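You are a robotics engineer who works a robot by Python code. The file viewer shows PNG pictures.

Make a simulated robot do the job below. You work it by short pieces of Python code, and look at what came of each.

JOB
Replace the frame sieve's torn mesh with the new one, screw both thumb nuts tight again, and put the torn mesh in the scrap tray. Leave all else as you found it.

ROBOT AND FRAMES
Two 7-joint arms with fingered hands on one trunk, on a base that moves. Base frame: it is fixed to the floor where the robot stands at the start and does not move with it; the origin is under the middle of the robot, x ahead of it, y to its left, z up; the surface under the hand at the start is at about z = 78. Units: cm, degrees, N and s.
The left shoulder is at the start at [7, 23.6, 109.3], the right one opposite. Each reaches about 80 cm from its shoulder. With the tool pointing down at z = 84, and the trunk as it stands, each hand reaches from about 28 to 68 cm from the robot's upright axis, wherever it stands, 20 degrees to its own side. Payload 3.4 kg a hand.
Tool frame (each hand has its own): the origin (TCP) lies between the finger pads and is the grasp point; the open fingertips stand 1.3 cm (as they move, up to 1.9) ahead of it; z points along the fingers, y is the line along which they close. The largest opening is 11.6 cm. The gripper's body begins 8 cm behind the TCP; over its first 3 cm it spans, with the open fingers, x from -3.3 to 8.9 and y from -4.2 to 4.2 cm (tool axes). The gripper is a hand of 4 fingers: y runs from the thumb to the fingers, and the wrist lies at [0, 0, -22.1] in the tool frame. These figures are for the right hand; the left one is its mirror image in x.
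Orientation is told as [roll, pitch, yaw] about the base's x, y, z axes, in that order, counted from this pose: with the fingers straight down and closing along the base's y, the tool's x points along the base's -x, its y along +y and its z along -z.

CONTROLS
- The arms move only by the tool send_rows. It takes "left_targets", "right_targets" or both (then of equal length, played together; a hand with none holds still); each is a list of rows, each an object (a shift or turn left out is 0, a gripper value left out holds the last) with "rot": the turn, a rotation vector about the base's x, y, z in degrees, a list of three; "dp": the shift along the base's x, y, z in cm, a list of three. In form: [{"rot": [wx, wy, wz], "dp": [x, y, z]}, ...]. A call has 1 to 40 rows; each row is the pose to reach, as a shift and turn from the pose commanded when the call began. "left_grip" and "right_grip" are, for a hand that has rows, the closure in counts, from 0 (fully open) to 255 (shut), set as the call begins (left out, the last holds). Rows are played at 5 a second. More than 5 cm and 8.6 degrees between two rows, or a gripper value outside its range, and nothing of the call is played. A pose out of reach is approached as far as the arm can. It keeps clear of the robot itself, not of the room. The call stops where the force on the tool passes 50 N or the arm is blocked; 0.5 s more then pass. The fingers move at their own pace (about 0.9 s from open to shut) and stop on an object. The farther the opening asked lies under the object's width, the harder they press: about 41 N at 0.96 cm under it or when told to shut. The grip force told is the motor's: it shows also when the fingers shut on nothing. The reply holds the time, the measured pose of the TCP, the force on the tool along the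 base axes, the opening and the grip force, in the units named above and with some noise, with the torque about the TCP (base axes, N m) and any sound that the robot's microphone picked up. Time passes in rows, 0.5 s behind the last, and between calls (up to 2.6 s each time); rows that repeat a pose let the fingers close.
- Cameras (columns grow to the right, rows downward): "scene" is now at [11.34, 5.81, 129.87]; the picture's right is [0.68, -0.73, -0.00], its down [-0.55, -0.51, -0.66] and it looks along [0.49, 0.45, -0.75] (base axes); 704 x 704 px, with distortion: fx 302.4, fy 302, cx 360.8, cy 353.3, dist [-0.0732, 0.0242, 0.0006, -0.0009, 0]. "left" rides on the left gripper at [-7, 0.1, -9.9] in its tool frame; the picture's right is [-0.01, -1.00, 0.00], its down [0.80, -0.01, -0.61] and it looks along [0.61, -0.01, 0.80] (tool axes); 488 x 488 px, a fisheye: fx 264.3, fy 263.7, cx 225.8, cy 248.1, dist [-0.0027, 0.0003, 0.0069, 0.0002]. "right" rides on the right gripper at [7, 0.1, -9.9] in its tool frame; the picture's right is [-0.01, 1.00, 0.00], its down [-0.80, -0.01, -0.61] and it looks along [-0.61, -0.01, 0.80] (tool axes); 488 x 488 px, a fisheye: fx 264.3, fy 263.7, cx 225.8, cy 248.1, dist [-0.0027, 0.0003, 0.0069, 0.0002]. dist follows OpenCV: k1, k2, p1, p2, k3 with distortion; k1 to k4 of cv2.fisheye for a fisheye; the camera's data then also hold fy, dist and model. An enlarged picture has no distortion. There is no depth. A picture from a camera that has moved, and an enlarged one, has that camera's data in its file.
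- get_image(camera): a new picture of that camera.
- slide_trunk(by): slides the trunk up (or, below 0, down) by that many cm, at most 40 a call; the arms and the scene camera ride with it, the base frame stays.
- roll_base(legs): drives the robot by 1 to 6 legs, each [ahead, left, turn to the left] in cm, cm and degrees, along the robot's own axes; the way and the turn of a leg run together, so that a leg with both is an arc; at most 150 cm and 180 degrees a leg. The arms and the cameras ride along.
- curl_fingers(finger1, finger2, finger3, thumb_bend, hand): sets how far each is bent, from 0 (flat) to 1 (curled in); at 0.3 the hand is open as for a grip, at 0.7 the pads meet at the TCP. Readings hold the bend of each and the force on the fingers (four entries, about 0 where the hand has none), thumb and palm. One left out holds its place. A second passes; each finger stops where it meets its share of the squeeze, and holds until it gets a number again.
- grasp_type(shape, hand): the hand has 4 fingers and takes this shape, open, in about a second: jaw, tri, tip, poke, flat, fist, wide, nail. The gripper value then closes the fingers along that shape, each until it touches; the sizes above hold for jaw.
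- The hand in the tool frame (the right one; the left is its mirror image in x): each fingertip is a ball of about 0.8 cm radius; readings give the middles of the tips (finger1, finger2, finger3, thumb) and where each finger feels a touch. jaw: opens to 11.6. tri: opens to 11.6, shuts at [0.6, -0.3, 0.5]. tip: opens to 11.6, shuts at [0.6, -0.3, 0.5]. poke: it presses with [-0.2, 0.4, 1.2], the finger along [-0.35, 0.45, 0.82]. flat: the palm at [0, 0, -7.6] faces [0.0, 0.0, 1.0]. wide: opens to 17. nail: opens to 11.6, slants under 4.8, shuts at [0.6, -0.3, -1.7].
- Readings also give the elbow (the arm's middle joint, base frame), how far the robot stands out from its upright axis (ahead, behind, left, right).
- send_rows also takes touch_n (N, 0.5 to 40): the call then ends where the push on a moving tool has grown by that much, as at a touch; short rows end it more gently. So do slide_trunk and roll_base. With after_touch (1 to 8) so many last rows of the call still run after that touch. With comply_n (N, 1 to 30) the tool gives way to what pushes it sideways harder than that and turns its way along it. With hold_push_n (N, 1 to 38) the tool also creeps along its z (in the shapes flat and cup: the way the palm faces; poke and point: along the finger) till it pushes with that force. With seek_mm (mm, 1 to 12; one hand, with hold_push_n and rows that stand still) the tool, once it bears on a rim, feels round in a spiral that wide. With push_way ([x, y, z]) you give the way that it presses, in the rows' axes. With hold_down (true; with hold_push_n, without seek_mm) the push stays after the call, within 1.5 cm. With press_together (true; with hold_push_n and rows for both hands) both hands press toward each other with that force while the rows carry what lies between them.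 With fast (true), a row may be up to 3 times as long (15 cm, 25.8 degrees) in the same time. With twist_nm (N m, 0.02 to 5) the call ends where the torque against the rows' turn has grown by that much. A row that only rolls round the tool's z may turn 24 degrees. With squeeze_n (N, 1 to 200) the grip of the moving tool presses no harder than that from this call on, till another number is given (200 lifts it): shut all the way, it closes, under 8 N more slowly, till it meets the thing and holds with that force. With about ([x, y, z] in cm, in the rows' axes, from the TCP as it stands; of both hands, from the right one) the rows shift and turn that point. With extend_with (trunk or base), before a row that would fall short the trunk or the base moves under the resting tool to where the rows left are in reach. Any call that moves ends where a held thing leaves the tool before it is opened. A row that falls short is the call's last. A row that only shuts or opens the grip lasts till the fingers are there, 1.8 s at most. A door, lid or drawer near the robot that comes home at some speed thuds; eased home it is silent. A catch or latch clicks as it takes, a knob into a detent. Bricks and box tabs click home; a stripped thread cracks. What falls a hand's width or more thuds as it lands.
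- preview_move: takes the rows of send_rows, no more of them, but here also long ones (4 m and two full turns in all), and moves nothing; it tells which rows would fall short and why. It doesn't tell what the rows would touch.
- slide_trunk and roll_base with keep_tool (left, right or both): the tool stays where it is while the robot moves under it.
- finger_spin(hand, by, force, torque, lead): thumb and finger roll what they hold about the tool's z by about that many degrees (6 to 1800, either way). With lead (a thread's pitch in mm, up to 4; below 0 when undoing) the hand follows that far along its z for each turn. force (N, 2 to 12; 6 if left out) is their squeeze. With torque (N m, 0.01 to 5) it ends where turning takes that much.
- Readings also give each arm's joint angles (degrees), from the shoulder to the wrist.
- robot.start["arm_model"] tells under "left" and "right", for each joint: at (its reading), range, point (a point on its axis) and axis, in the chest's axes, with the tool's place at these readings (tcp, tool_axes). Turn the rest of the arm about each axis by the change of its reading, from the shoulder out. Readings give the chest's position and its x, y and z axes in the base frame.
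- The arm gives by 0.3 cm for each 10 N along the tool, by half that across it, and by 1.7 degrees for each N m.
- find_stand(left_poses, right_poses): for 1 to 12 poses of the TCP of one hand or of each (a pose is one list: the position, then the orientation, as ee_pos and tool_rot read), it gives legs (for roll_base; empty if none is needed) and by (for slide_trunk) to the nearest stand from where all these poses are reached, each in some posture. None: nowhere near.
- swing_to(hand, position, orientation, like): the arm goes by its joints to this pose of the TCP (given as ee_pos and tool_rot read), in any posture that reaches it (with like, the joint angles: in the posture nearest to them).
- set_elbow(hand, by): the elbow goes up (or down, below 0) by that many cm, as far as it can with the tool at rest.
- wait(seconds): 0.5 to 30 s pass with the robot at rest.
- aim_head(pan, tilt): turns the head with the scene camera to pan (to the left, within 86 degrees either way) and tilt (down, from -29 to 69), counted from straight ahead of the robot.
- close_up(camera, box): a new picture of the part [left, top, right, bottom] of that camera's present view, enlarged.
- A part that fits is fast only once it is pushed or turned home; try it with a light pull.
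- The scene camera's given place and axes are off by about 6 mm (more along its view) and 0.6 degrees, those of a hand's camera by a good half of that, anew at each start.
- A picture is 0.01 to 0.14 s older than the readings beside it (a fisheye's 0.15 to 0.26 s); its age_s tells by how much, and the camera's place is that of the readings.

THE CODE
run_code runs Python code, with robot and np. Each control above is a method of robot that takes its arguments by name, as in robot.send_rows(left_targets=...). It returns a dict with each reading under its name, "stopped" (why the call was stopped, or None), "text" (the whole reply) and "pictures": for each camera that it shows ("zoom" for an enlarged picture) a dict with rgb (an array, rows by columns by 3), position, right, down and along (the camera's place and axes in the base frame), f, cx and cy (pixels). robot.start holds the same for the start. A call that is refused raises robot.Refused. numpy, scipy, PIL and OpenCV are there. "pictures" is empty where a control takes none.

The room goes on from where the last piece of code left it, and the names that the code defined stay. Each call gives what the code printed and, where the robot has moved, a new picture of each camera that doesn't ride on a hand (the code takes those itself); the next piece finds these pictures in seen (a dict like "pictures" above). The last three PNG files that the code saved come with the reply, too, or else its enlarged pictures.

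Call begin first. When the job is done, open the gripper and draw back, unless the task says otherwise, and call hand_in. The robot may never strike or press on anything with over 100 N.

Request:
begin()

```text
The code runs in /workdir/runs/start0.
clock: 0.0
left_ee_pos: [36.09, 38.15, 96.73]
left_tool_rot: [0.0, 0.1, 0.0]
left_ft_force: [-0.6, 0.9, -0.2]
left_wrist_torque: [0.01, 0.02, -0.01]
left_width: 11.61
left_finger_force: 0.1
left_shape: jaw
left_bend: [0.3, 0.3, 0.3, 0.3]
left_finger forces: [0.1, 0.0, 0.0, 0.1, 0.0, 0.0]
left_fingertips: [[-1.84, 6.61, 0.45], [1.89, 6.54, 0.47], [1.91, -6.6, 0.49], [-1.92, -6.59, 0.48]]
left_joint angles: [-1.0, 90.5, 19.2, 120.4, -80.2, 105.4, -58.2]
left_elbow: [9.82, 50.83, 110.14]
right_ee_pos: [34.75, 2.4, 99.39]
right_tool_rot: [-0.1, 0.0, 0.0]
right_ft_force: [0.2, 0.0, 0.0]
right_wrist_torque: [0.01, -0.01, -0.02]
right_width: 11.6
right_finger_force: 0.1
right_shape: jaw
right_bend: [0.3, 0.3, 0.3, 0.3]
right_finger forces: [0.0, 0.0, 0.0, 0.1, 0.1, 0.0]
right_fingertips: [[1.88, 6.6, 0.49], [-1.91, 6.67, 0.46], [-1.82, -6.68, 0.48], [1.84, -6.55, 0.47]]
right_joint angles: [85.8, 9.0, -64.3, 105.2, 92.5, -115.2, 5.8]
right_elbow: [34.39, -25.58, 108.79]
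trunk travel left (down, up): [-60.0, 34.0]
robot x, y, heading: [-0.34, 0.24, -0.3]
stands out: [45.8, 26.3, 57.4, 31.5]
chest position: [0.36, 0.17, 109.39]
chest axes: [[1.0, 0.0, -0.0022], [0.0, 1.0, -0.0015], [0.0022, 0.0015, 1.0]]
head pan, tilt: [42.8, 48.2]
at 0 s; pictures: scene
```

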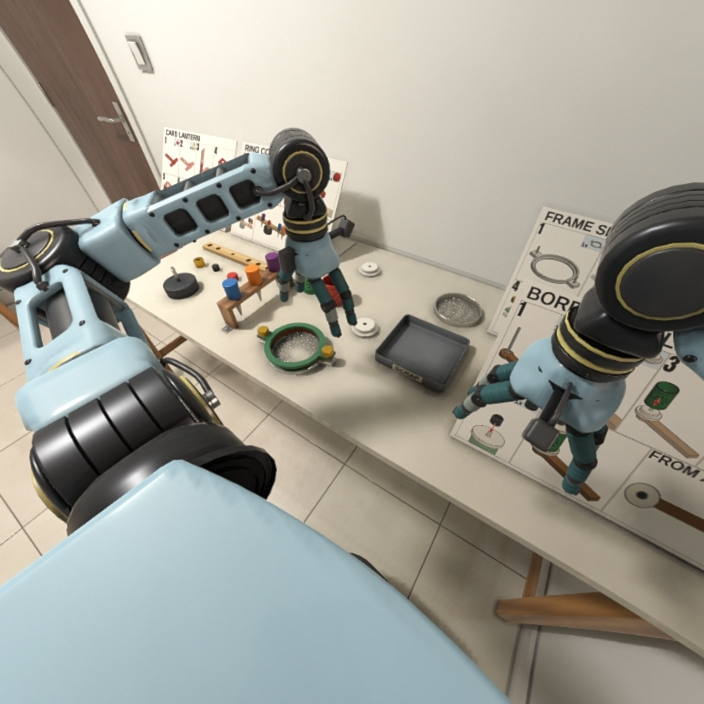

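```python
from PIL import Image
print(robot.start.keys())
print(robot.start['text'] if 'text' in robot.start else '')
print({k:(v if k!='rgb' else v.shape) for k,v in robot.start['pictures']['scene'].items()})
def save(p,name,scale=1):
    im=Image.fromarray(p['rgb'] if isinstance(p,dict) else p)
    if scale!=1: im=im.resize((int(im.width*scale),int(im.height*scale)),Image.LANCZOS)
    im.save(name)
r=robot.close_up(camera='scene',box=[240,290,360,410]); save(r['pictures']['zoom'],'z1.png')
print({k:(v if k!='rgb' else v.shape) for k,v in r['pictures']['zoom'].items()})
r=robot.close_up(camera='scene',box=[350,260,500,410]); save(r['pictures']['zoom'],'z2.png')
r=robot.close_up(camera='scene',box=[480,190,640,350]); save(r['pictures']['zoom'],'z3.png')
```

```text
dict_keys(['stopped', 'text', 'clock', 'left_ee_pos', 'left_tool_rot', 'left_ft_force', 'left_wrist_torque', 'left_width', 'left_finger_force', 'left_shape', 'left_bend', 'left_finger forces', 'left_fingertips', 'left_joint angles', 'left_elbow', 'right_ee_pos', 'right_tool_rot', 'right_ft_force', 'right_wrist_torque', 'right_width', 'right_finger_force', 'right_shape', 'right_bend', 'right_finger forces', 'right_fingertips', 'right_joint angles', 'right_elbow', 'trunk travel left (down, up)', 'robot x, y, heading', 'stands out', 'chest position', 'chest axes', 'head pan, tilt', 'pictures', 'arm_model'])
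clock: 0.0
left_ee_pos: [36.09, 38.15, 96.73]
left_tool_rot: [0.0, 0.1, 0.0]
left_ft_force: [-0.6, 0.9, -0.2]
left_wrist_torque: [0.01, 0.02, -0.01]
left_width: 11.61
left_finger_force: 0.1
left_shape: jaw
left_bend: [0.3, 0.3, 0.3, 0.3]
left_finger forces: [0.1, 0.0, 0.0, 0.1, 0.0, 0.0]
left_fingertips: [[-1.84, 6.61, 0.45], [1.89, 6.54, 0.47], [1.91, -6.6, 0.49], [-1.92, -6.59, 0.48]]
left_joint angles: [-1.0, 90.5, 19.2, 120.4, -80.2, 105.4, -58.2]
left_elbow: [9.82, 50.83, 110.14]
right_ee_pos: [34.75, 2.4, 99.39]
right_tool_rot: [-0.1, 0.0, 0.0]
right_ft_force: [0.2, 0.0, 0.0]
right_wrist_torque: [0.01, -0.01, -0.02]
right_width: 11.6
right_finger_force: 0.1
right_shape: jaw
right_bend: [0.3, 0.3, 0.3, 0.3]
right_finger forces: [0.0, 0.0, 0.0, 0.1, 0.1, 0.0]
right_fingertips: [[1.88, 6.6, 0.49], [-1.91, 6.67, 0.46], [-1.82, -6.68, 0.48], [1.84, -6.55, 0.47]]
right_joint angles: [85.8, 9.0, -64.3, 105.2, 92.5, -115.2, 5.8]
right_elbow: [34.39, -25.58, 108.79]
trunk travel left (down, up): [-60.0, 34.0]
robot x, y, heading: [-0.34, 0.24, -0.3]
stands out: [45.8, 26.3, 57.4, 31.5]
chest position: [0.36, 0.17, 109.39]
chest axes: [[1.0, 0.0, -0.0022], [0.0, 1.0, -0.0015], [0.0022, 0.0015, 1.0]]
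head pan, tilt: [42.8, 48.2]
{'position': array([ 11.34,   5.81, 129.87]), 'right': array([ 6.798e-01, -7.334e-01, -4.000e-04]), 'down': array([-0.5482, -0.5078, -0.6645]), 'along': array([ 0.4872,  0.4519, -0.7473]), 'f': 302.4, 'cx': 360.8, 'cy': 353.3, 'fy': 302.0, 'dist': array([-0.0732,  0.0242,  0.0006, -0.0009,  0.    ]), 'model': 'radial', 'age_s': 0.03, 'rgb': (704, 704, 3)}
{'position': array([ 11.34,   5.81, 129.87]), 'right': array([ 6.798e-01, -7.334e-01, -4.000e-04]), 'down': array([-0.5482, -0.5078, -0.6645]), 'along': array([ 0.4872,  0.4519, -0.7473]), 'f': 1749.0, 'cx': 708.1, 'cy': 371.7, 'age_s': 0.03, 'rgb': (704, 704, 3)}
at 0 s; pictures: z1.png, z2.png, z3.png
```

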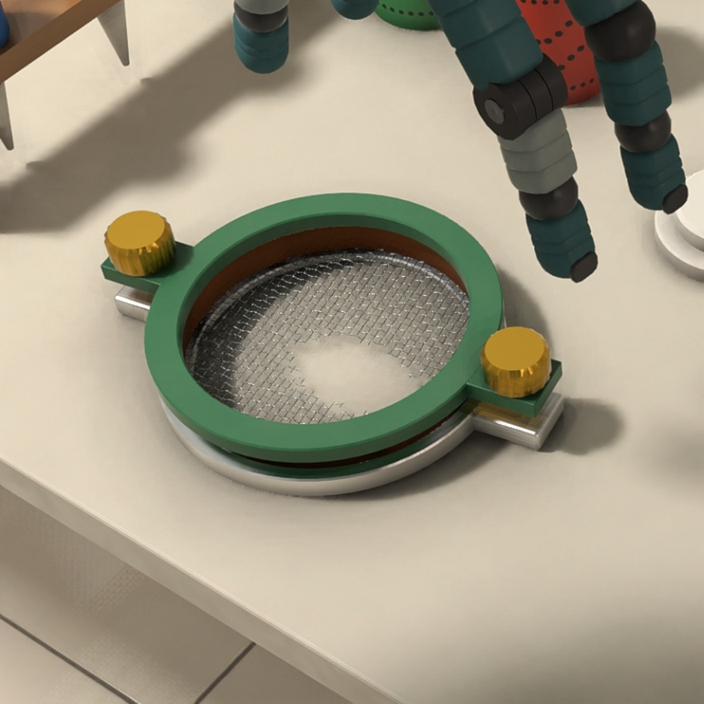

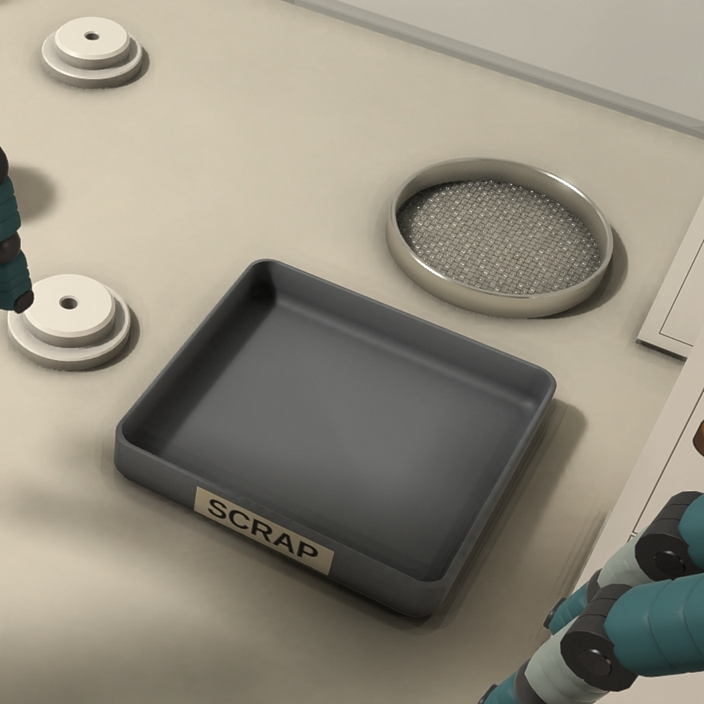

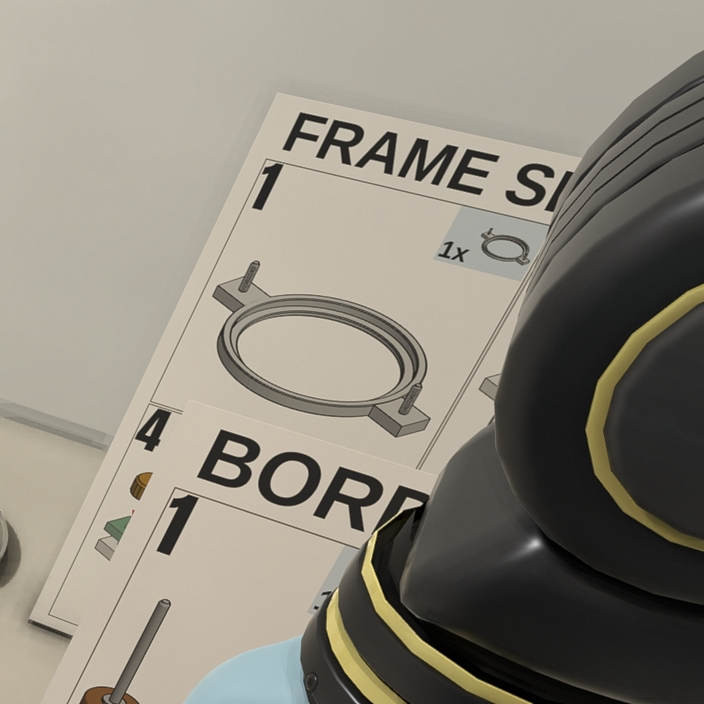

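```python
import cv2
from scipy.spatial.transform import Rotation as Rot
def ray(p,u,v):
    m=p.get('model')
    K=np.array([[p['f'],0,p['cx']],[0,p.get('fy',p['f']),p['cy']],[0,0,1.]])
    pt=np.array([[[u,v]]],float)
    if m is None or 'dist' not in p:
        x=(u-p['cx'])/p['f']; y=(v-p['cy'])/p.get('fy',p['f'])
    elif m=='radial':
        x,y=cv2.undistortPointsIter(pt,K,np.array(p['dist']),None,None,(3,100,1e-9))[0,0]
    else:
        x,y=cv2.fisheye.undistortPoints(pt,K,np.array(p['dist'],float).reshape(4,1))[0,0]
    d=x*np.array(p['right'])+y*np.array(p['down'])+np.array(p['along'])
    return np.array(p['position'],float), d/np.linalg.norm(d)
def onz(p,u,v,z):
    o,d=ray(p,u,v); return o+d*(z-o[2])/d[2]
def proj(p,P):
    P=np.atleast_2d(np.array(P,float))-np.array(p['position'])
    C=np.stack([P@np.array(p['right']),P@np.array(p['down']),P@np.array(p['along'])],1)
    K=np.array([[p['f'],0,p['cx']],[0,p.get('fy',p['f']),p['cy']],[0,0,1.]])
    m=p.get('model')
    if m is None or 'dist' not in p:
        return np.stack([C[:,0]/C[:,2]*K[0,0]+K[0,2],C[:,1]/C[:,2]*K[1,1]+K[1,2]],1)
    if m=='radial':
        return cv2.projectPoints(C,np.zeros(3),np.zeros(3),K,np.array(p['dist'],float))[0][:,0]
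    return cv2.fisheye.projectPoints(C[:,None,:],np.zeros(3),np.zeros(3),K,np.array(p['dist'],float).reshape(4,1))[0][:,0]
def tri(rays):
    A=np.zeros((3,3));b=np.zeros(3)
    for o,d in rays:
        M=np.eye(3)-np.outer(d,d);A+=M;b+=M@o
    P=np.linalg.solve(A,b)
    return P,[float(np.linalg.norm(np.cross(P-o,d))) for o,d in rays]
S0=robot.start['pictures']['scene']
for n,(u,v) in dict(sieve=(295,346),nutL=(262,329),nutR=(328,350),tray=(423,350),newmesh=(458,310),wheel1=(365,326),wheel2=(370,269),edge1=(300,403),edge2=(600,590),back=(420,265)).items():
    print(n,onz(S0,u,v,78).round(1),onz(S0,u,v,80).round(1))
r=robot.get_image(camera='left'); L0=r['pictures']['left']; save(L0,'l.png',2)
r=robot.get_image(camera='right'); R0=r['pictures']['right']; save(R0,'r.png',2)
print({k:(v if k!='rgb' else v.shape) for k,v in L0.items()})
print(robot.start['arm_model'])
```

```text
sieve [36.3 50.1 78. ] [35.4 48.4 80. ]
nutL [34.4 60.8 78. ] [33.5 58.6 80. ]
nutR [40.7 43.5 78. ] [39.6 42.  80. ]
tray [55.7 27.3 78. ] [54.  26.4 80. ]
newmesh [74.1 28.7 78. ] [71.6 27.8 80. ]
wheel1 [52.6 42.6 78. ] [51.  41.2 80. ]
wheel2 [72.6 58.7 78. ] [70.2 56.7 80. ]
edge1 [27. 37. 78.] [26.4 35.8 80. ]
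edge2 [ 35.4 -17.5  78. ] [ 34.5 -16.6  80. ]
back [85.1 48.8 78. ] [82.2 47.1 80. ]
{'position': array([ 43.22,  38.24, 106.63]), 'right': array([ 9.5e-03, -1.0e+00,  2.0e-04]), 'down': array([-0.7946, -0.0074,  0.6071]), 'along': array([-0.6071, -0.0059, -0.7946]), 'f': 264.3, 'cx': 225.8, 'cy': 248.1, 'fy': 263.7, 'dist': array([-0.0027,  0.0003,  0.0069,  0.0002]), 'model': 'fisheye', 'age_s': 0.174, 'rgb': (488, 488, 3)}
{'left': {'at': [-0.96, 90.53, 19.23, 120.35, -80.15, 105.4, -58.22], 'range': [[-66.0, 170.0], [-23.0, 147.0], [-147.0, 147.0], [2.0, 144.0], [-164.0, 164.0], [-115.0, 115.0], [-172.0, 172.0]], 'point': [[6.76, 16.75, 0.05], [6.76, 23.44, 0.06], [6.76, 31.64, 0.15], [9.48, 50.78, 1.26], [18.81, 48.31, 4.33], [35.71, 37.82, 9.84], [35.73, 37.84, 4.34]], 'axis': [[0.0, -1.0, -0.0015], [0.9999, 0.0, -0.0146], [-0.0001, -0.9999, -0.0107], [0.3156, 0.0101, -0.9488], [-0.8188, 0.5083, -0.2669], [0.5265, 0.8502, 0.0039], [-0.0033, -0.0026, 1.0]], 'slides': [False, False, False, False, False, False, False], 'tcp': [35.78, 37.88, -12.3], 'tool_axes': [[-1.0, -0.0002, -0.0033], [-0.0002, 1.0, 0.0026], [0.0033, 0.0026, -1.0]]}, 'right': {'at': [85.82, 9.03, -64.31, 105.2, 92.52, -115.21, 5.8], 'range': [[-66.0, 170.0], [-23.0, 147.0], [-147.0, 147.0], [2.0, 144.0], [-164.0, 164.0], [-115.0, 115.0], [-172.0, 172.0]], 'point': [[6.76, -17.09, 0.0], [6.76, -23.78, -0.01], [14.84, -25.06, -0.59], [34.2, -25.52, -0.71], [36.15, -16.55, 3.56], [34.24, 2.01, 12.38], [34.26, 2.02, 6.88]], 'axis': [[0.0, -1.0, -0.0015], [-0.0707, 0.0015, -0.9975], [0.9851, -0.1568, -0.0701], [-0.0041, -0.4296, 0.903], [-0.0927, 0.8993, 0.4274], [0.9949, 0.1007, 0.0037], [0.0036, 0.002, -1.0]], 'slides': [False, False, False, False, False, False, False], 'tcp': [34.32, 2.06, -9.76], 'tool_axes':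 [[-1.0, 0.0003, -0.0036], [0.0002, 1.0, 0.002], [0.0036, 0.002, -1.0]]}}
at 0 s; pictures: l.png, r.png
```

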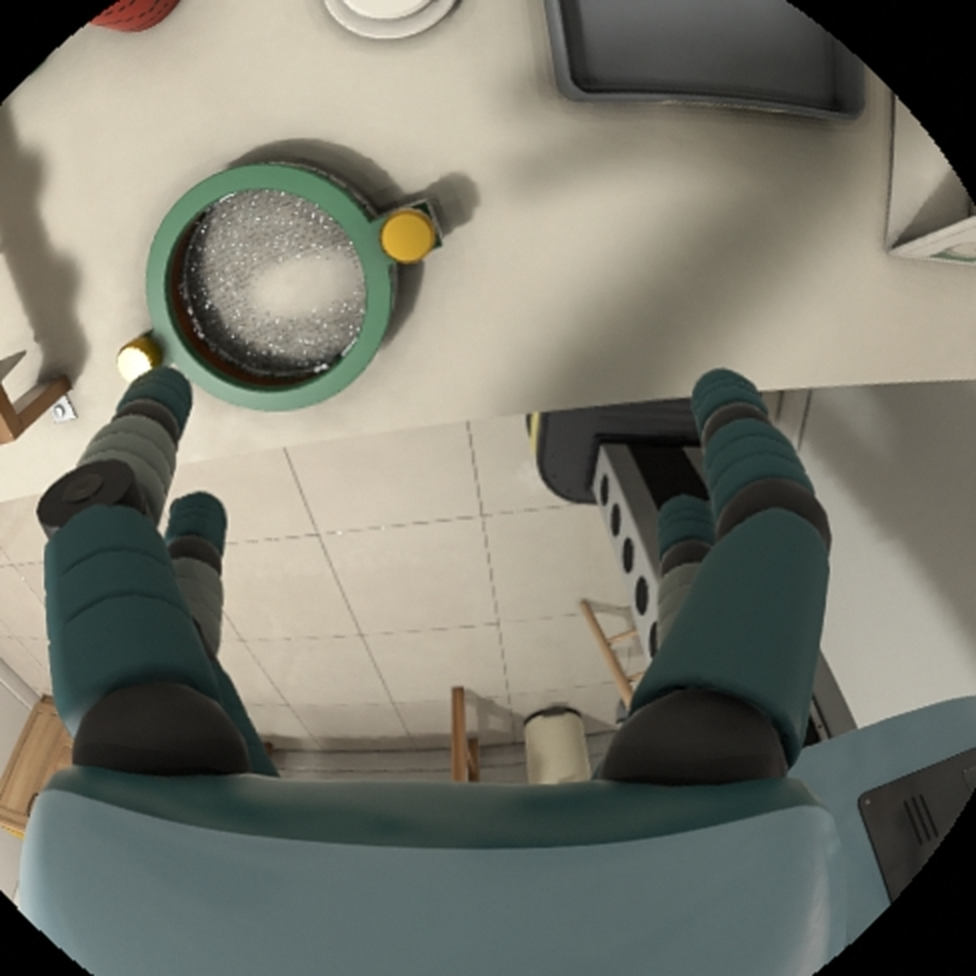

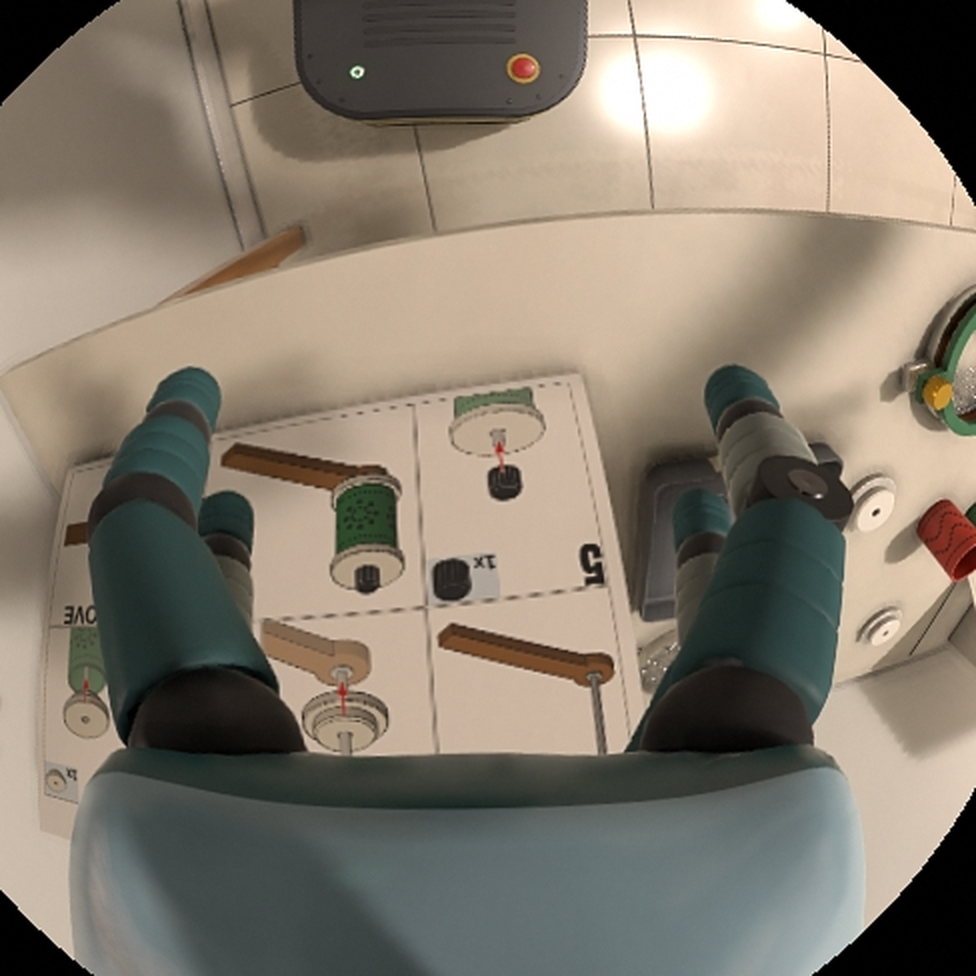

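```python
def brief(r,h=None):
    ks=['stopped','clock']
    out=[f"stopped={r.get('stopped')} t={r.get('clock')}"]
    for s in (['left','right'] if h is None else [h]):
        out.append(f"{s}: pos={r.get(s+'_ee_pos')} rot={r.get(s+'_tool_rot')} F={r.get(s+'_ft_force')} T={r.get(s+'_wrist_torque')} w={r.get(s+'_width')} gf={r.get(s+'_finger_force')} ff={r.get(s+'_finger forces')} J={r.get(s+'_joint angles')}")
    print('\n'.join(out))
r=robot.slide_trunk(by=30); print(r['text'])
r=robot.aim_head(pan=15,tilt=45); 
```

```text
clock: 4.1
left_ee_pos: [36.17, 38.12, 126.69]
left_tool_rot: [-0.1, 0.2, 0.0]
left_ft_force: [0.1, 0.2, -0.2]
left_wrist_torque: [0.01, 0.0, 0.02]
left_width: 11.61
left_finger_force: 0.1
left_shape: jaw
left_bend: [0.3, 0.3, 0.3, 0.3]
left_finger forces: [0.0, 0.0, 0.0, 0.0, 0.0, 0.0]
left_fingertips: [[-1.84, 6.61, 0.45], [1.89, 6.54, 0.47], [1.91, -6.6, 0.49], [-1.92, -6.59, 0.48]]
left_joint angles: [2.7, 90.7, 15.2, 120.4, -80.0, 105.0, -58.2]
left_elbow: [9.59, 50.97, 140.72]
right_ee_pos: [34.87, 2.39, 129.38]
right_tool_rot: [-0.1, 0.1, 0.0]
right_ft_force: [0.7, 0.0, -0.2]
right_wrist_torque: [-0.02, -0.01, 0.0]
right_width: 11.6
right_finger_force: 0.0
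right_shape: jaw
right_bend: [0.3, 0.3, 0.3, 0.3]
right_finger forces: [0.0, 0.1, 0.0, 0.0, 0.1, 0.0]
right_fingertips: [[1.88, 6.6, 0.49], [-1.91, 6.67, 0.46], [-1.82, -6.68, 0.48], [1.84, -6.55, 0.47]]
right_joint angles: [85.5, 9.1, -64.4, 105.4, 92.3, -115.2, 5.8]
right_elbow: [34.45, -25.67, 138.74]
trunk travel left (down, up): [-90.0, 4.0]
robot x, y, heading: [-0.34, 0.24, -0.3]
stands out: [45.8, 26.3, 57.5, 31.5]
chest position: [0.34, 0.25, 139.37]
chest axes: [[1.0, 0.0, -0.0022], [0.0, 1.0, -0.0015], [0.0022, 0.0015, 1.0]]
head pan, tilt: [42.8, 48.2]
at 5 s; pictures: scene
```

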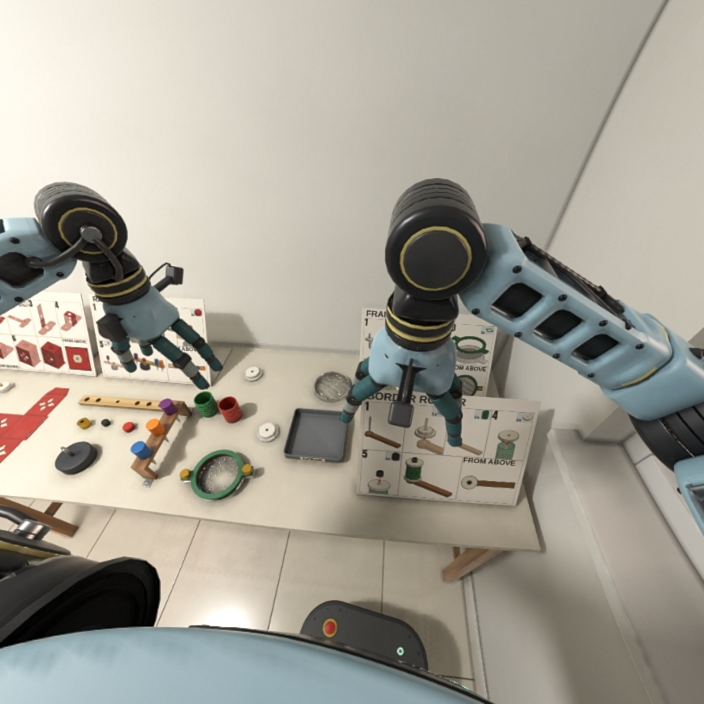

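```python
S1=seen['scene']
for n,(u,v,z) in dict(corner=(541,550,78),wallfloor1=(470,590,0),wallfloor2=(480,680,0),basefront=(360,601,25),basel=(302,630,25),baser=(426,660,25),edgeL=(0,497,78),edgeM=(300,529,78),b1=(357,497,78),b2=(517,505,78)).items():
    print(n,onz(S1,u,v,z).round(1))
def state():
    return robot.wait(seconds=0.5)
def line(dp,rot=(0,0,0),step=3.0,rstep=6.0,n=None):
    dp=np.array(dp,float);rot=np.array(rot,float)
    if n is None: n=int(max(1,np.ceil(np.linalg.norm(dp)/step),np.ceil(np.linalg.norm(rot)/rstep)))
    return [dict(dp=(dp*(i+1)/n).tolist(),rot=(rot*(i+1)/n).tolist()) for i in range(n)]
rows=line([3,-20,0])
print(robot.preview_move(right_targets=rows)['text'])
```

```text
corner [ 39.7 -35.4  78. ]
wallfloor1 [ 40.9 -39.2  -0. ]
wallfloor2 [ 14.3 -43.4   0. ]
basefront [23.5  5.2 25. ]
basel [10.7 22.1 25. ]
baser [ 14.3 -19.4  25. ]
edgeL [ 14.6 103.4  78. ]
edgeM [29.6 22.2 78. ]
b1 [40.8 10.7 78. ]
b2 [ 49.2 -30.5  78. ]
every row is in reach
right fingertips at the last pose, as now bent (base frame): [[35.7, -11.1, 128.9], [39.5, -11.1, 128.9], [39.5, -24.3, 128.9], [35.7, -24.3, 128.9]]
at 5 s; pictures: scene
```

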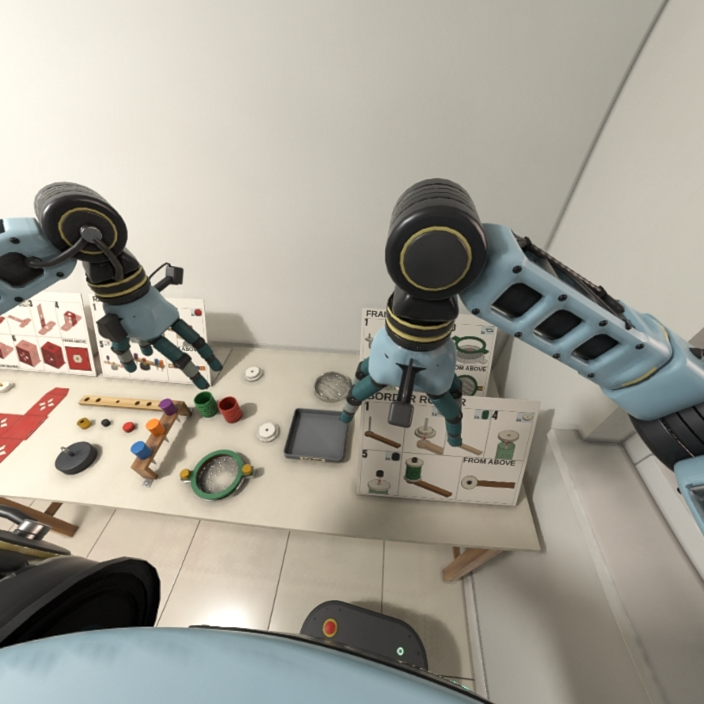

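```python
r=robot.get_image(camera='left'); save(r['pictures']['left'],'l.png',2)
r=robot.get_image(camera='right'); save(r['pictures']['right'],'r.png',2)
r=robot.aim_head(pan=70,tilt=55)
```

```text
at 7 s; pictures: scene, l.png, r.png
```

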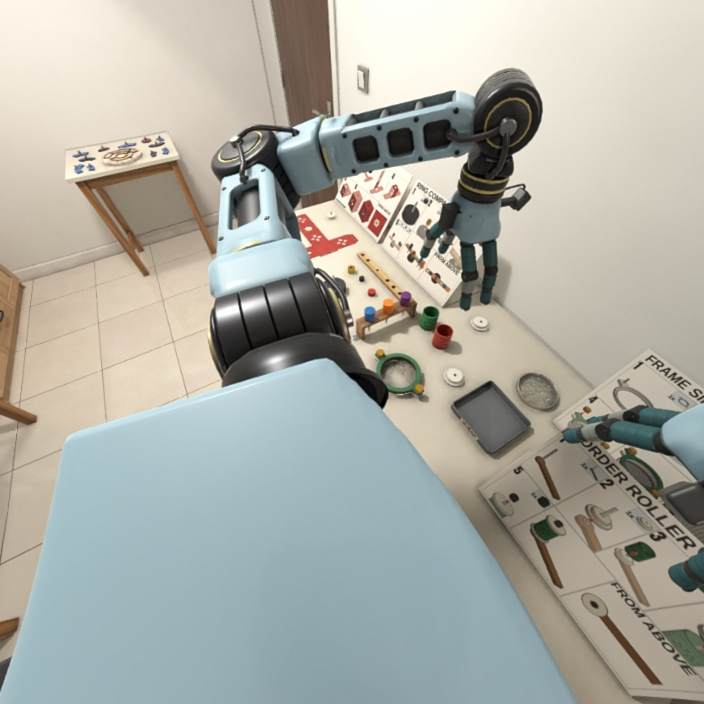

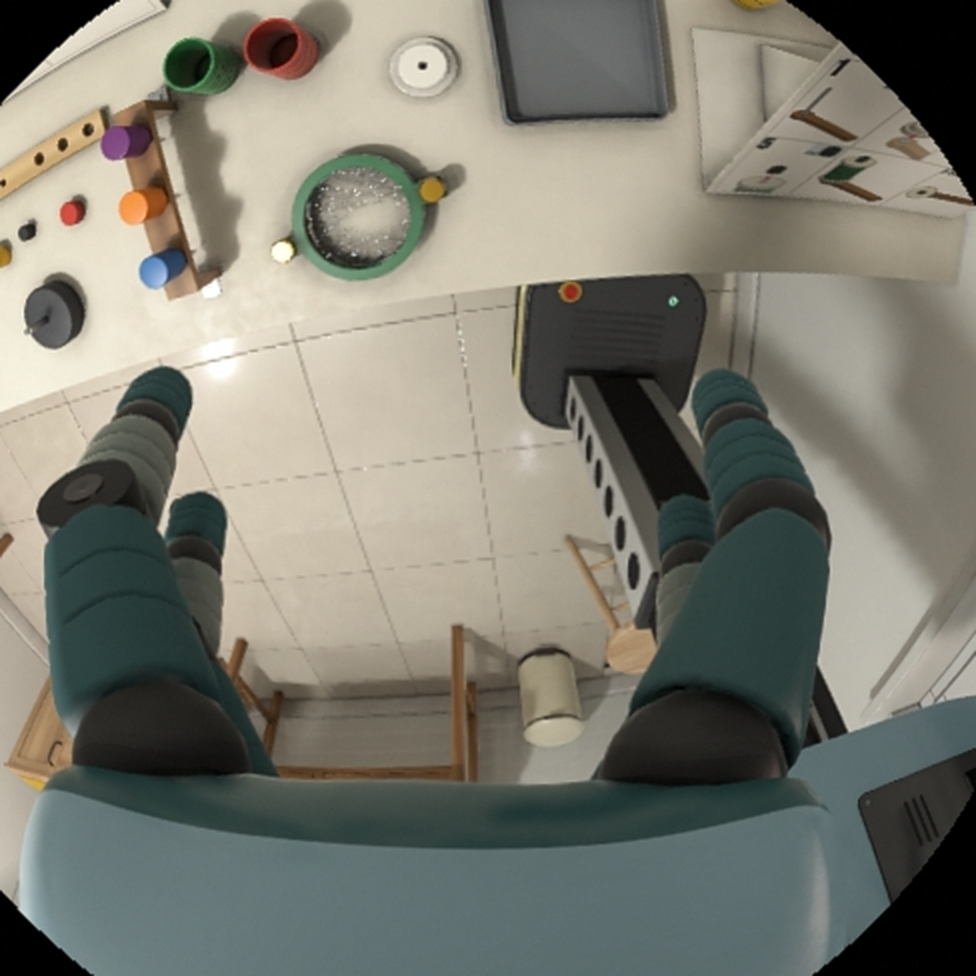

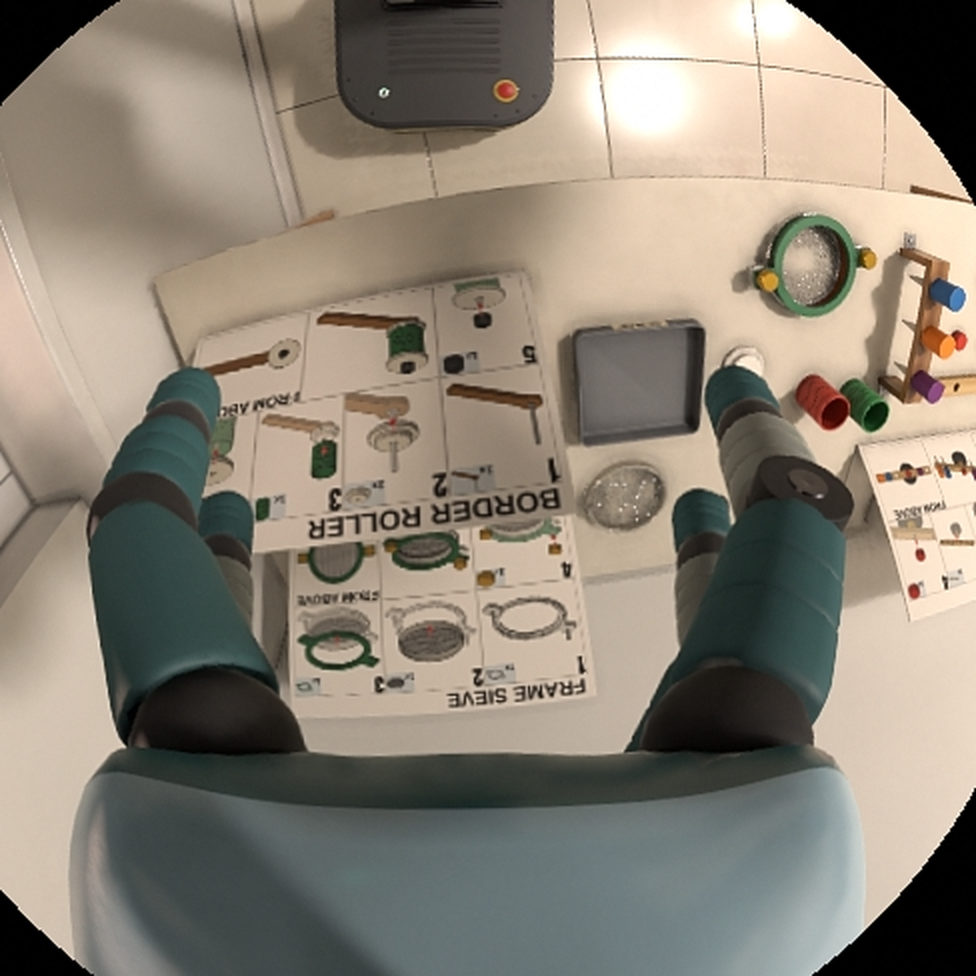

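```python
r=robot.close_up(camera='right',box=[135,225,305,395]); save(np.rot90(r['pictures']['zoom']['rgb'],2).copy(),'z1.png',2)
r=robot.roll_base(legs=[[-5,32,0],[0,0,10.3]]); brief(r); print(r['robot x, y, heading'], r['stands out'])
r=robot.aim_head(pan=-20,tilt=50)
```

```text
stopped=None t=11.1
left: pos=[23.91, 76.82, 126.82] rot=[0.1, 0.2, 10.2] F=[0.1, -0.4, -0.5] T=[-0.03, 0.04, 0.0] w=11.61 gf=0.0 ff=[0.0, 0.0, 0.1, 0.1, 0.1, 0.1] J=[2.8, 90.5, 15.3, 120.5, -80.2, 105.3, -58.1]
right: pos=[28.74, 41.4, 129.47] rot=[-0.1, 0.2, 10.0] F=[0.5, 0.4, 0.3] T=[-0.02, 0.01, 0.0] w=11.6 gf=0.1 ff=[0.0, 0.0, 0.1, 0.0, 0.1, 0.1] J=[85.5, 9.1, -64.3, 105.4, 92.4, -115.3, 5.8]
[-5.62, 32.9, 10.1] [45.8, 26.3, 57.4, 31.6]
at 13 s; pictures: scene, z1.png
```

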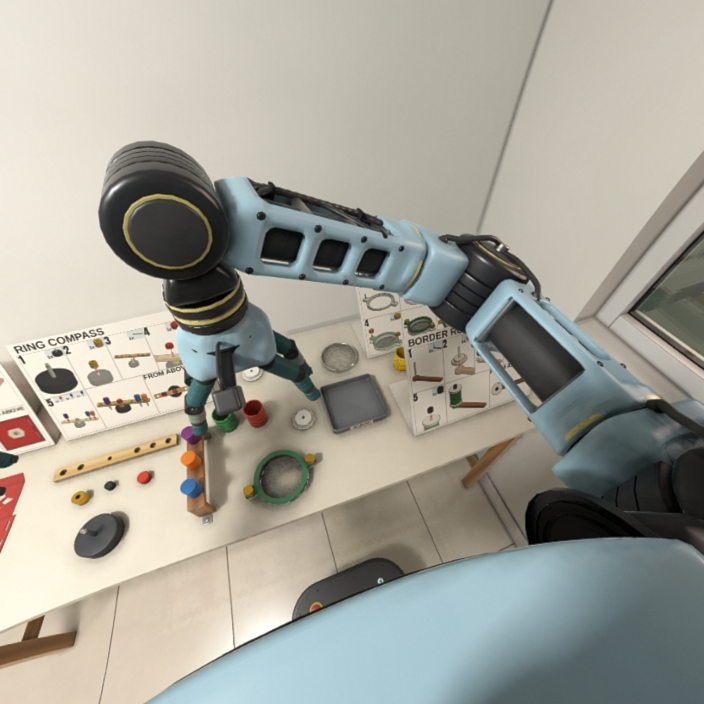

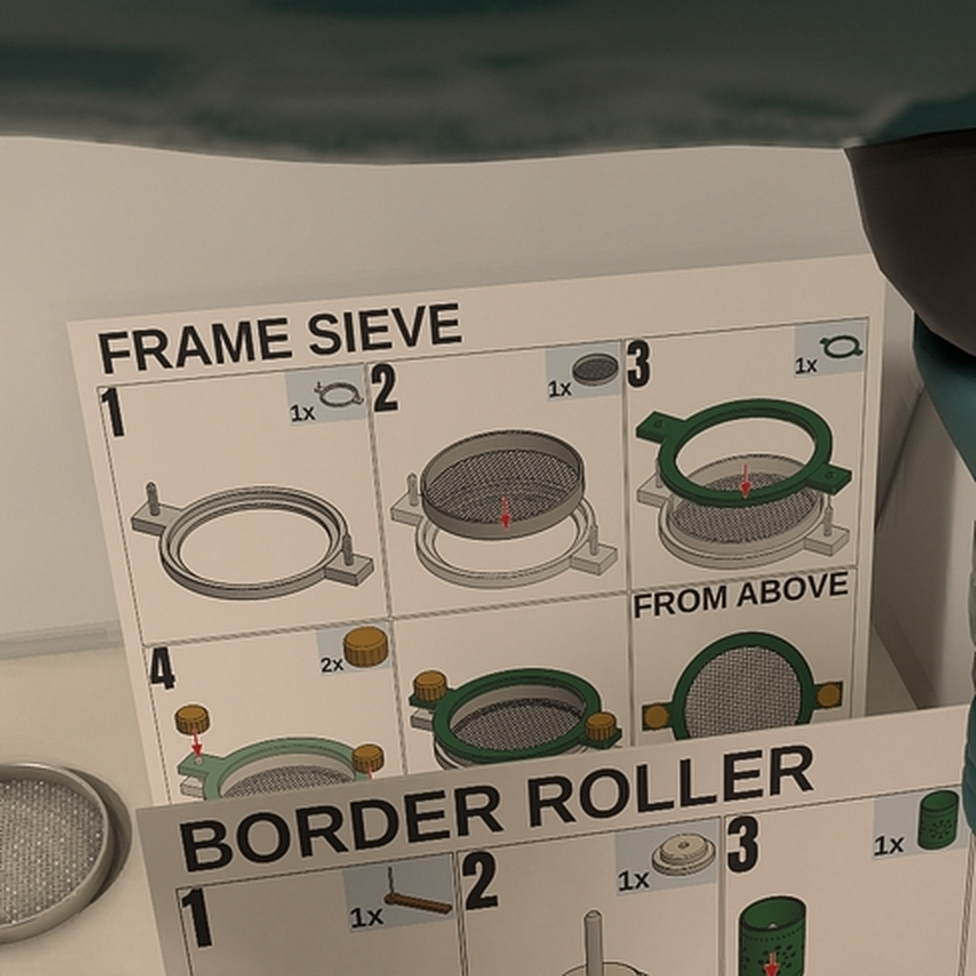

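```python
Z1=dict(position=S0['position'],right=S0['right'],down=S0['down'],along=S0['along'],f=1749.0,cx=708.1,cy=371.7)
print(tri([ray(Z1,516,347),ray(L0,407.5/2-.25,236/2-.25)]))
print(tri([ray(Z1,139,229),ray(L0,136/2-.25,361/2-.25)]))
for z in [80.5,81]:
    pts=[onz(L0,u/2,v/2,z) for u,v in [(147,280),(270,165),(392,290),(272,411)]]
    print(np.round(pts,1))
    pts=[onz(L0,u/2,v/2,z) for u,v in [(166,285),(265,189),(367,290),(275,388)]]
    print(np.round(pts,1))
r=robot.get_image(camera='right'); R1=r['pictures']['right']; save(R1,'r.png',2)
S2=seen['scene']
r=robot.close_up(camera='scene',box=[225,420,345,540]); Z2=r['pictures']['zoom']; save(Z2,'z1.png')
```

```text
(array([38.97049563, 40.5756359 , 81.8055672 ]), [0.4502159155996851, 0.4502159155996717])
(array([33.23548503, 56.88014443, 81.0544673 ]), [0.35730655152843177, 0.35730655152843116])
[[38.  54.8 80.5]
 [43.1 46.9 80.5]
 [36.2 41.2 80.5]
 [29.4 48.5 80.5]]
[[37.5 53.6 80.5]
 [41.9 47.3 80.5]
 [36.3 42.4 80.5]
 [30.8 48.1 80.5]]
[[38.1 54.5 81. ]
 [43.1 46.7 81. ]
 [36.4 41.1 81. ]
 [29.6 48.3 81. ]]
[[37.6 53.3 81. ]
 [42.  47.1 81. ]
 [36.4 42.3 81. ]
 [31.1 47.9 81. ]]
at 13 s; pictures: r.png, z1.png
```

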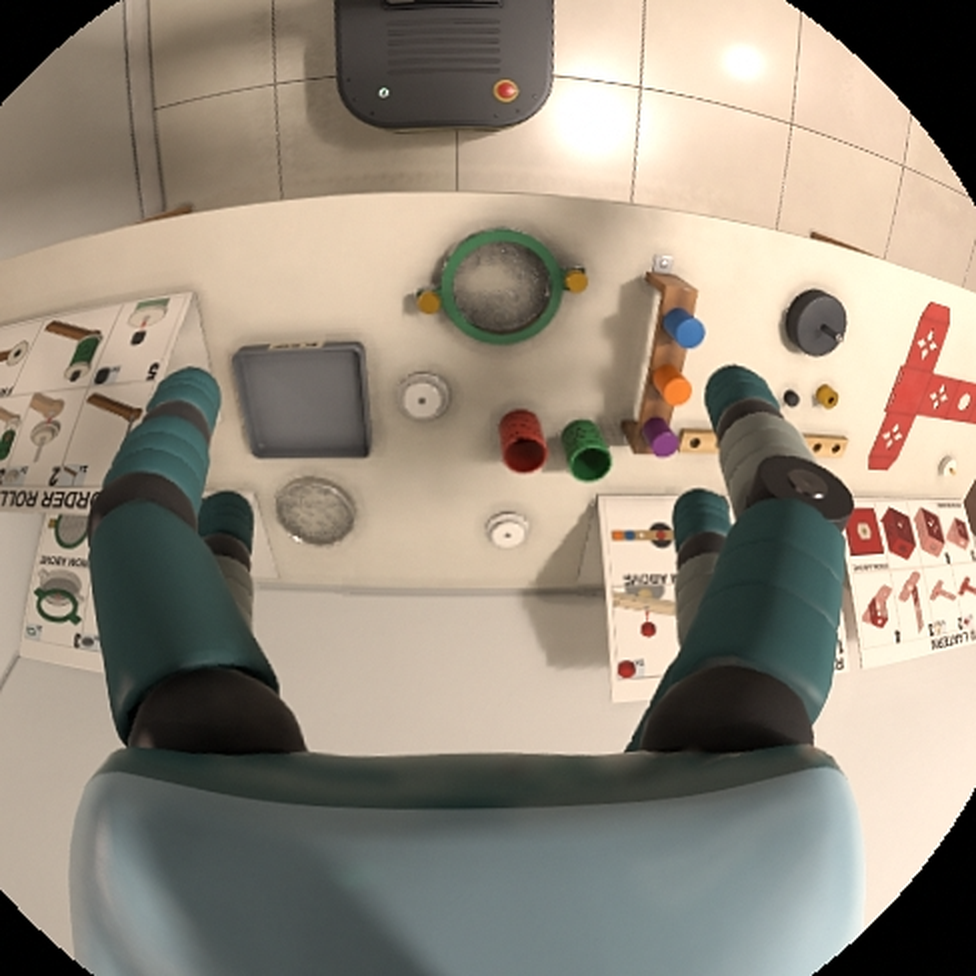

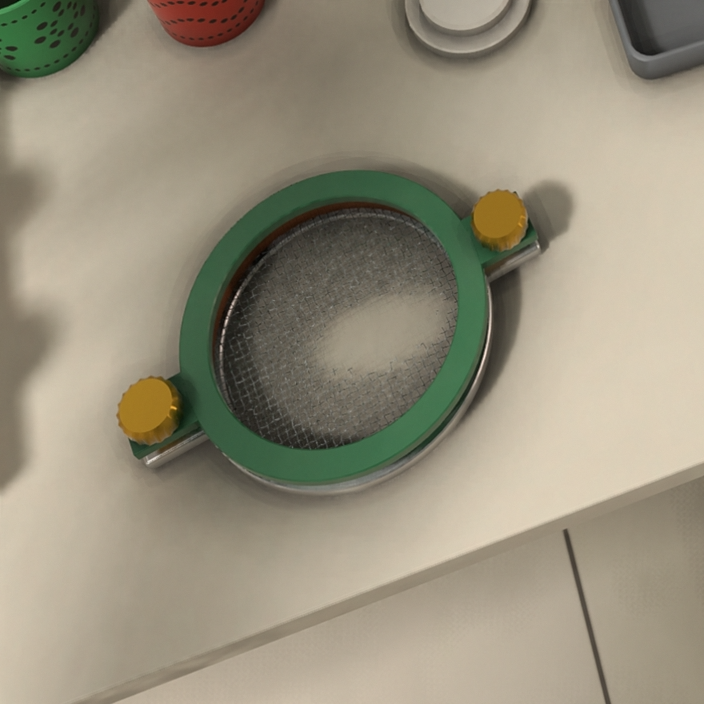

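```python
R0m=np.diag([-1.,1,-1])
def Rtool(rpy): return Rot.from_euler('xyz',rpy,degrees=True).as_matrix()@R0m
def rpy_of(R): return Rot.from_matrix(R@R0m.T).as_euler('xyz',degrees=True)
LAST={}
def upd(r):
    LAST.update({k:v for k,v in r.items() if k not in('pictures',)}); return r
def pose(h): return np.array(LAST[h+'_ee_pos'],float),Rtool(LAST[h+'_tool_rot'])
def rows_to(h,pos=None,rpy=None,step=3.0,rstep=6.0,n=None):
    p,R=pose(h)
    dp=np.zeros(3) if pos is None else np.array(pos,float)-p
    rv=np.zeros(3) if rpy is None else Rot.from_matrix(Rtool(rpy)@R.T).as_rotvec(degrees=True)
    return line(dp,rv,step,rstep,n)
def send(h,rows,grip=None,**kw):
    a={h+'_targets':rows}
    if grip is not None: a[h+'_grip']=int(grip)
    return upd(robot.send_rows(**a,**kw))
def goto(h,pos=None,rpy=None,step=3.0,rstep=6.0,n=None,grip=None,check=True,show=True,**kw):
    rows=rows_to(h,pos,rpy,step,rstep,n)
    if check:
        t=robot.preview_move(**{h+'_targets':rows})['text']
        if not t.startswith('every row is in reach'):
            print('PREVIEW:',t); raise RuntimeError('not in reach')
    r=send(h,rows,grip,**kw)
    if show: brief(r,h)
    return r
def shift(h,dp,rot=(0,0,0),step=3.0,n=None,grip=None,show=True,**kw):
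    r=send(h,line(dp,rot,step=step,n=n),grip,**kw)
    if show: brief(r,h)
    return r
def pic(cam,name=None,scale=2):
    p=robot.get_image(camera=cam)['pictures'][cam]
    if name: save(p,name,scale)
    return p
def zoom(cam,box,name=None,scale=1):
    p=robot.close_up(camera=cam,box=[int(round(b)) for b in box])['pictures']['zoom']
    if name: save(p,name,scale)
    return p
def zoom_at(cam,P,half,name=None,scale=1):
    p=pic(cam); u,v=proj(p,P)[0]; W=p['rgb'].shape[1]
    u=np.clip(u,half,W-half); v=np.clip(v,half,W-half)
    return zoom(cam,[u-half,v-half,u+half,v+half],name,scale)
r=upd(robot.slide_trunk(by=-20)); brief(r)
r=goto('right',[36,34,104],[0,0,10])
r=upd(robot.aim_head(pan=5,tilt=55))
print(r['right_elbow'],r['left_elbow'])
p=pic('right','r.png')
```

```text
stopped=None t=16.1
left: pos=[23.97, 76.95, 106.79] rot=[0.1, 0.1, 10.2] F=[-1.0, 0.7, 0.1] T=[0.0, 0.03, 0.0] w=11.61 gf=0.1 ff=[0.1, 0.0, 0.0, 0.0, 0.1, 0.1] J=[-0.3, 90.1, 18.4, 120.6, -80.5, 105.5, -58.1]
right: pos=[28.7, 41.44, 109.4] rot=[-0.1, 0.2, 10.0] F=[0.6, -0.4, -0.1] T=[0.0, 0.01, -0.01] w=11.6 gf=0.0 ff=[0.1, 0.0, 0.1, 0.0, 0.0, 0.0] J=[85.3, 9.0, -64.2, 105.4, 92.2, -115.4, 5.9]
stopped=None t=18.1
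right: pos=[35.97, 33.8, 104.1] rot=[-0.1, 0.2, 10.0] F=[-0.7, 0.9, 0.2] T=[-0.02, 0.02, -0.02] w=11.6 gf=0.0 ff=[0.0, 0.1, 0.1, 0.0, 0.0, 0.0] J=[90.5, 30.8, -78.6, 109.7, 94.4, -100.9, -10.7]
[32.4, 3.9, 120.59] [-4.61, 84.87, 120.27]
at 19 s; pictures: scene, r.png
```

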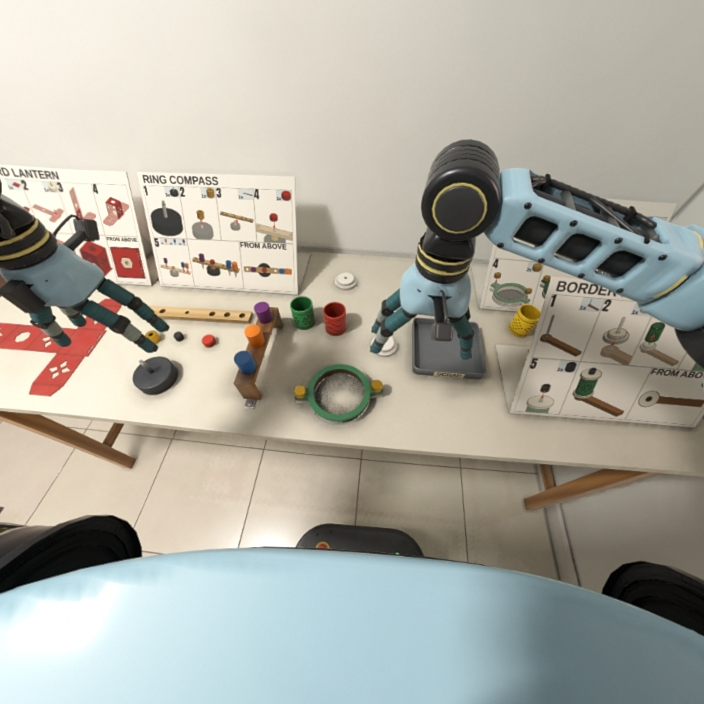

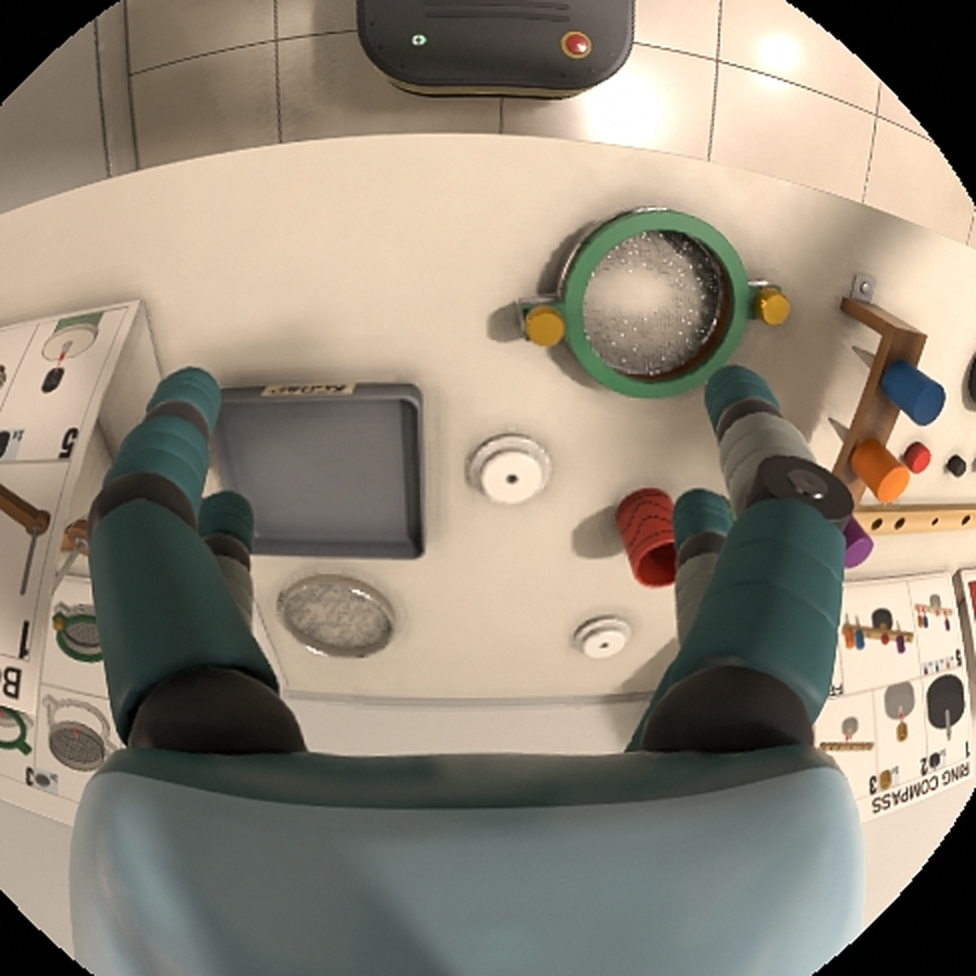

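```python
SREF=seen['scene']
def hold(h,grip,n=3,**kw):
    return send(h,[dict(dp=[0,0,0])]*n,grip,**kw)
for shp in ['tip','nail']:
    r=upd(robot.grasp_type(shape=shp,hand='right'))
    print(shp,r['right_width'],r['right_bend'],r['right_fingertips'])
    for g in [120,170,200,230,255]:
        r=hold('right',g,4)
        print(g,r['right_width'],r['right_bend'],r['right_fingertips'],r['right_finger_force'])
        if g==200:
            pic('right',f'r_{shp}.png')
    if shp=='nail':
        hold('right',200,4)
        zoom_at('scene',pose('right')[0]+[0,0,4],70,'z1.png')
```

```text
tip 11.6 [0.3, 0.3, 0.3, 0.3] [[1.88, 6.6, 0.49], [-1.91, 6.67, 0.46], [-1.82, -6.68, 0.48], [1.84, -6.55, 0.47]]
120 6.04 [0.49, 0.49, 0.49, 0.49] [[1.96, 3.78, 0.5], [-1.85, 3.87, 0.51], [-1.87, -3.81, 0.5], [1.93, -3.76, 0.53]] 0.1
170 3.83 [0.57, 0.57, 0.57, 0.56] [[1.85, 2.66, 0.51], [-1.89, 2.71, 0.47], [-1.94, -2.63, 0.4], [1.92, -2.77, 0.48]] 0.1
200 2.43 [0.62, 0.62, 0.62, 0.62] [[1.86, 1.99, 0.41], [-1.9, 1.97, 0.36], [-1.85, -1.97, 0.42], [1.9, -2.01, 0.6]] 0.1
230 1.23 [0.67, 0.67, 0.67, 0.66] [[1.88, 1.31, 0.32], [-1.91, 1.32, 0.38], [-1.9, -1.36, 0.37], [1.92, -1.41, 0.4]] 0.0
255 0.0 [0.71, 0.72, 0.72, 0.74] [[1.88, 0.49, 0.41], [-1.85, 0.37, 0.31], [-1.96, -0.38, 0.22], [1.89, -0.23, 0.23]] 40.7
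nail 11.23 [0.33, 0.34, 0.34, 0.32] [[1.94, 6.08, 0.6], [-1.92, 6.12, 0.6], [-1.89, -6.11, 0.61], [1.88, -5.99, 0.59]]
120 6.15 [0.49, 0.49, 0.49, 0.48] [[1.88, 3.81, -0.47], [-1.95, 3.92, -0.54], [-1.89, -3.93, -0.48], [1.94, -3.83, -0.55]] 0.0
170 3.82 [0.61, 0.61, 0.61, 0.48] [[1.9, 2.55, -1.57], [-1.89, 2.49, -1.62], [-1.85, -2.65, -1.62], [1.83, -2.61, -1.67]] 0.3
200 2.46 [0.67, 0.66, 0.66, 0.48] [[1.88, 1.98, -1.76], [-1.92, 2.03, -1.72], [-1.93, -2.03, -1.71], [1.92, -2.01, -1.65]] 0.0
230 1.11 [0.72, 0.72, 0.72, 0.48] [[1.87, 1.41, -1.7], [-1.91, 1.29, -1.76], [-1.89, -1.41, -1.64], [1.91, -1.3, -1.77]] 0.1
255 0.0 [0.77, 0.78, 0.77, 0.56] [[1.96, 0.53, -1.95], [-1.91, 0.42, -1.92], [-1.86, -0.48, -1.87], [1.83, -0.38, -1.97]] 41.0
at 38 s; pictures: scene, r_tip.png, r_nail.png, z1.png
```

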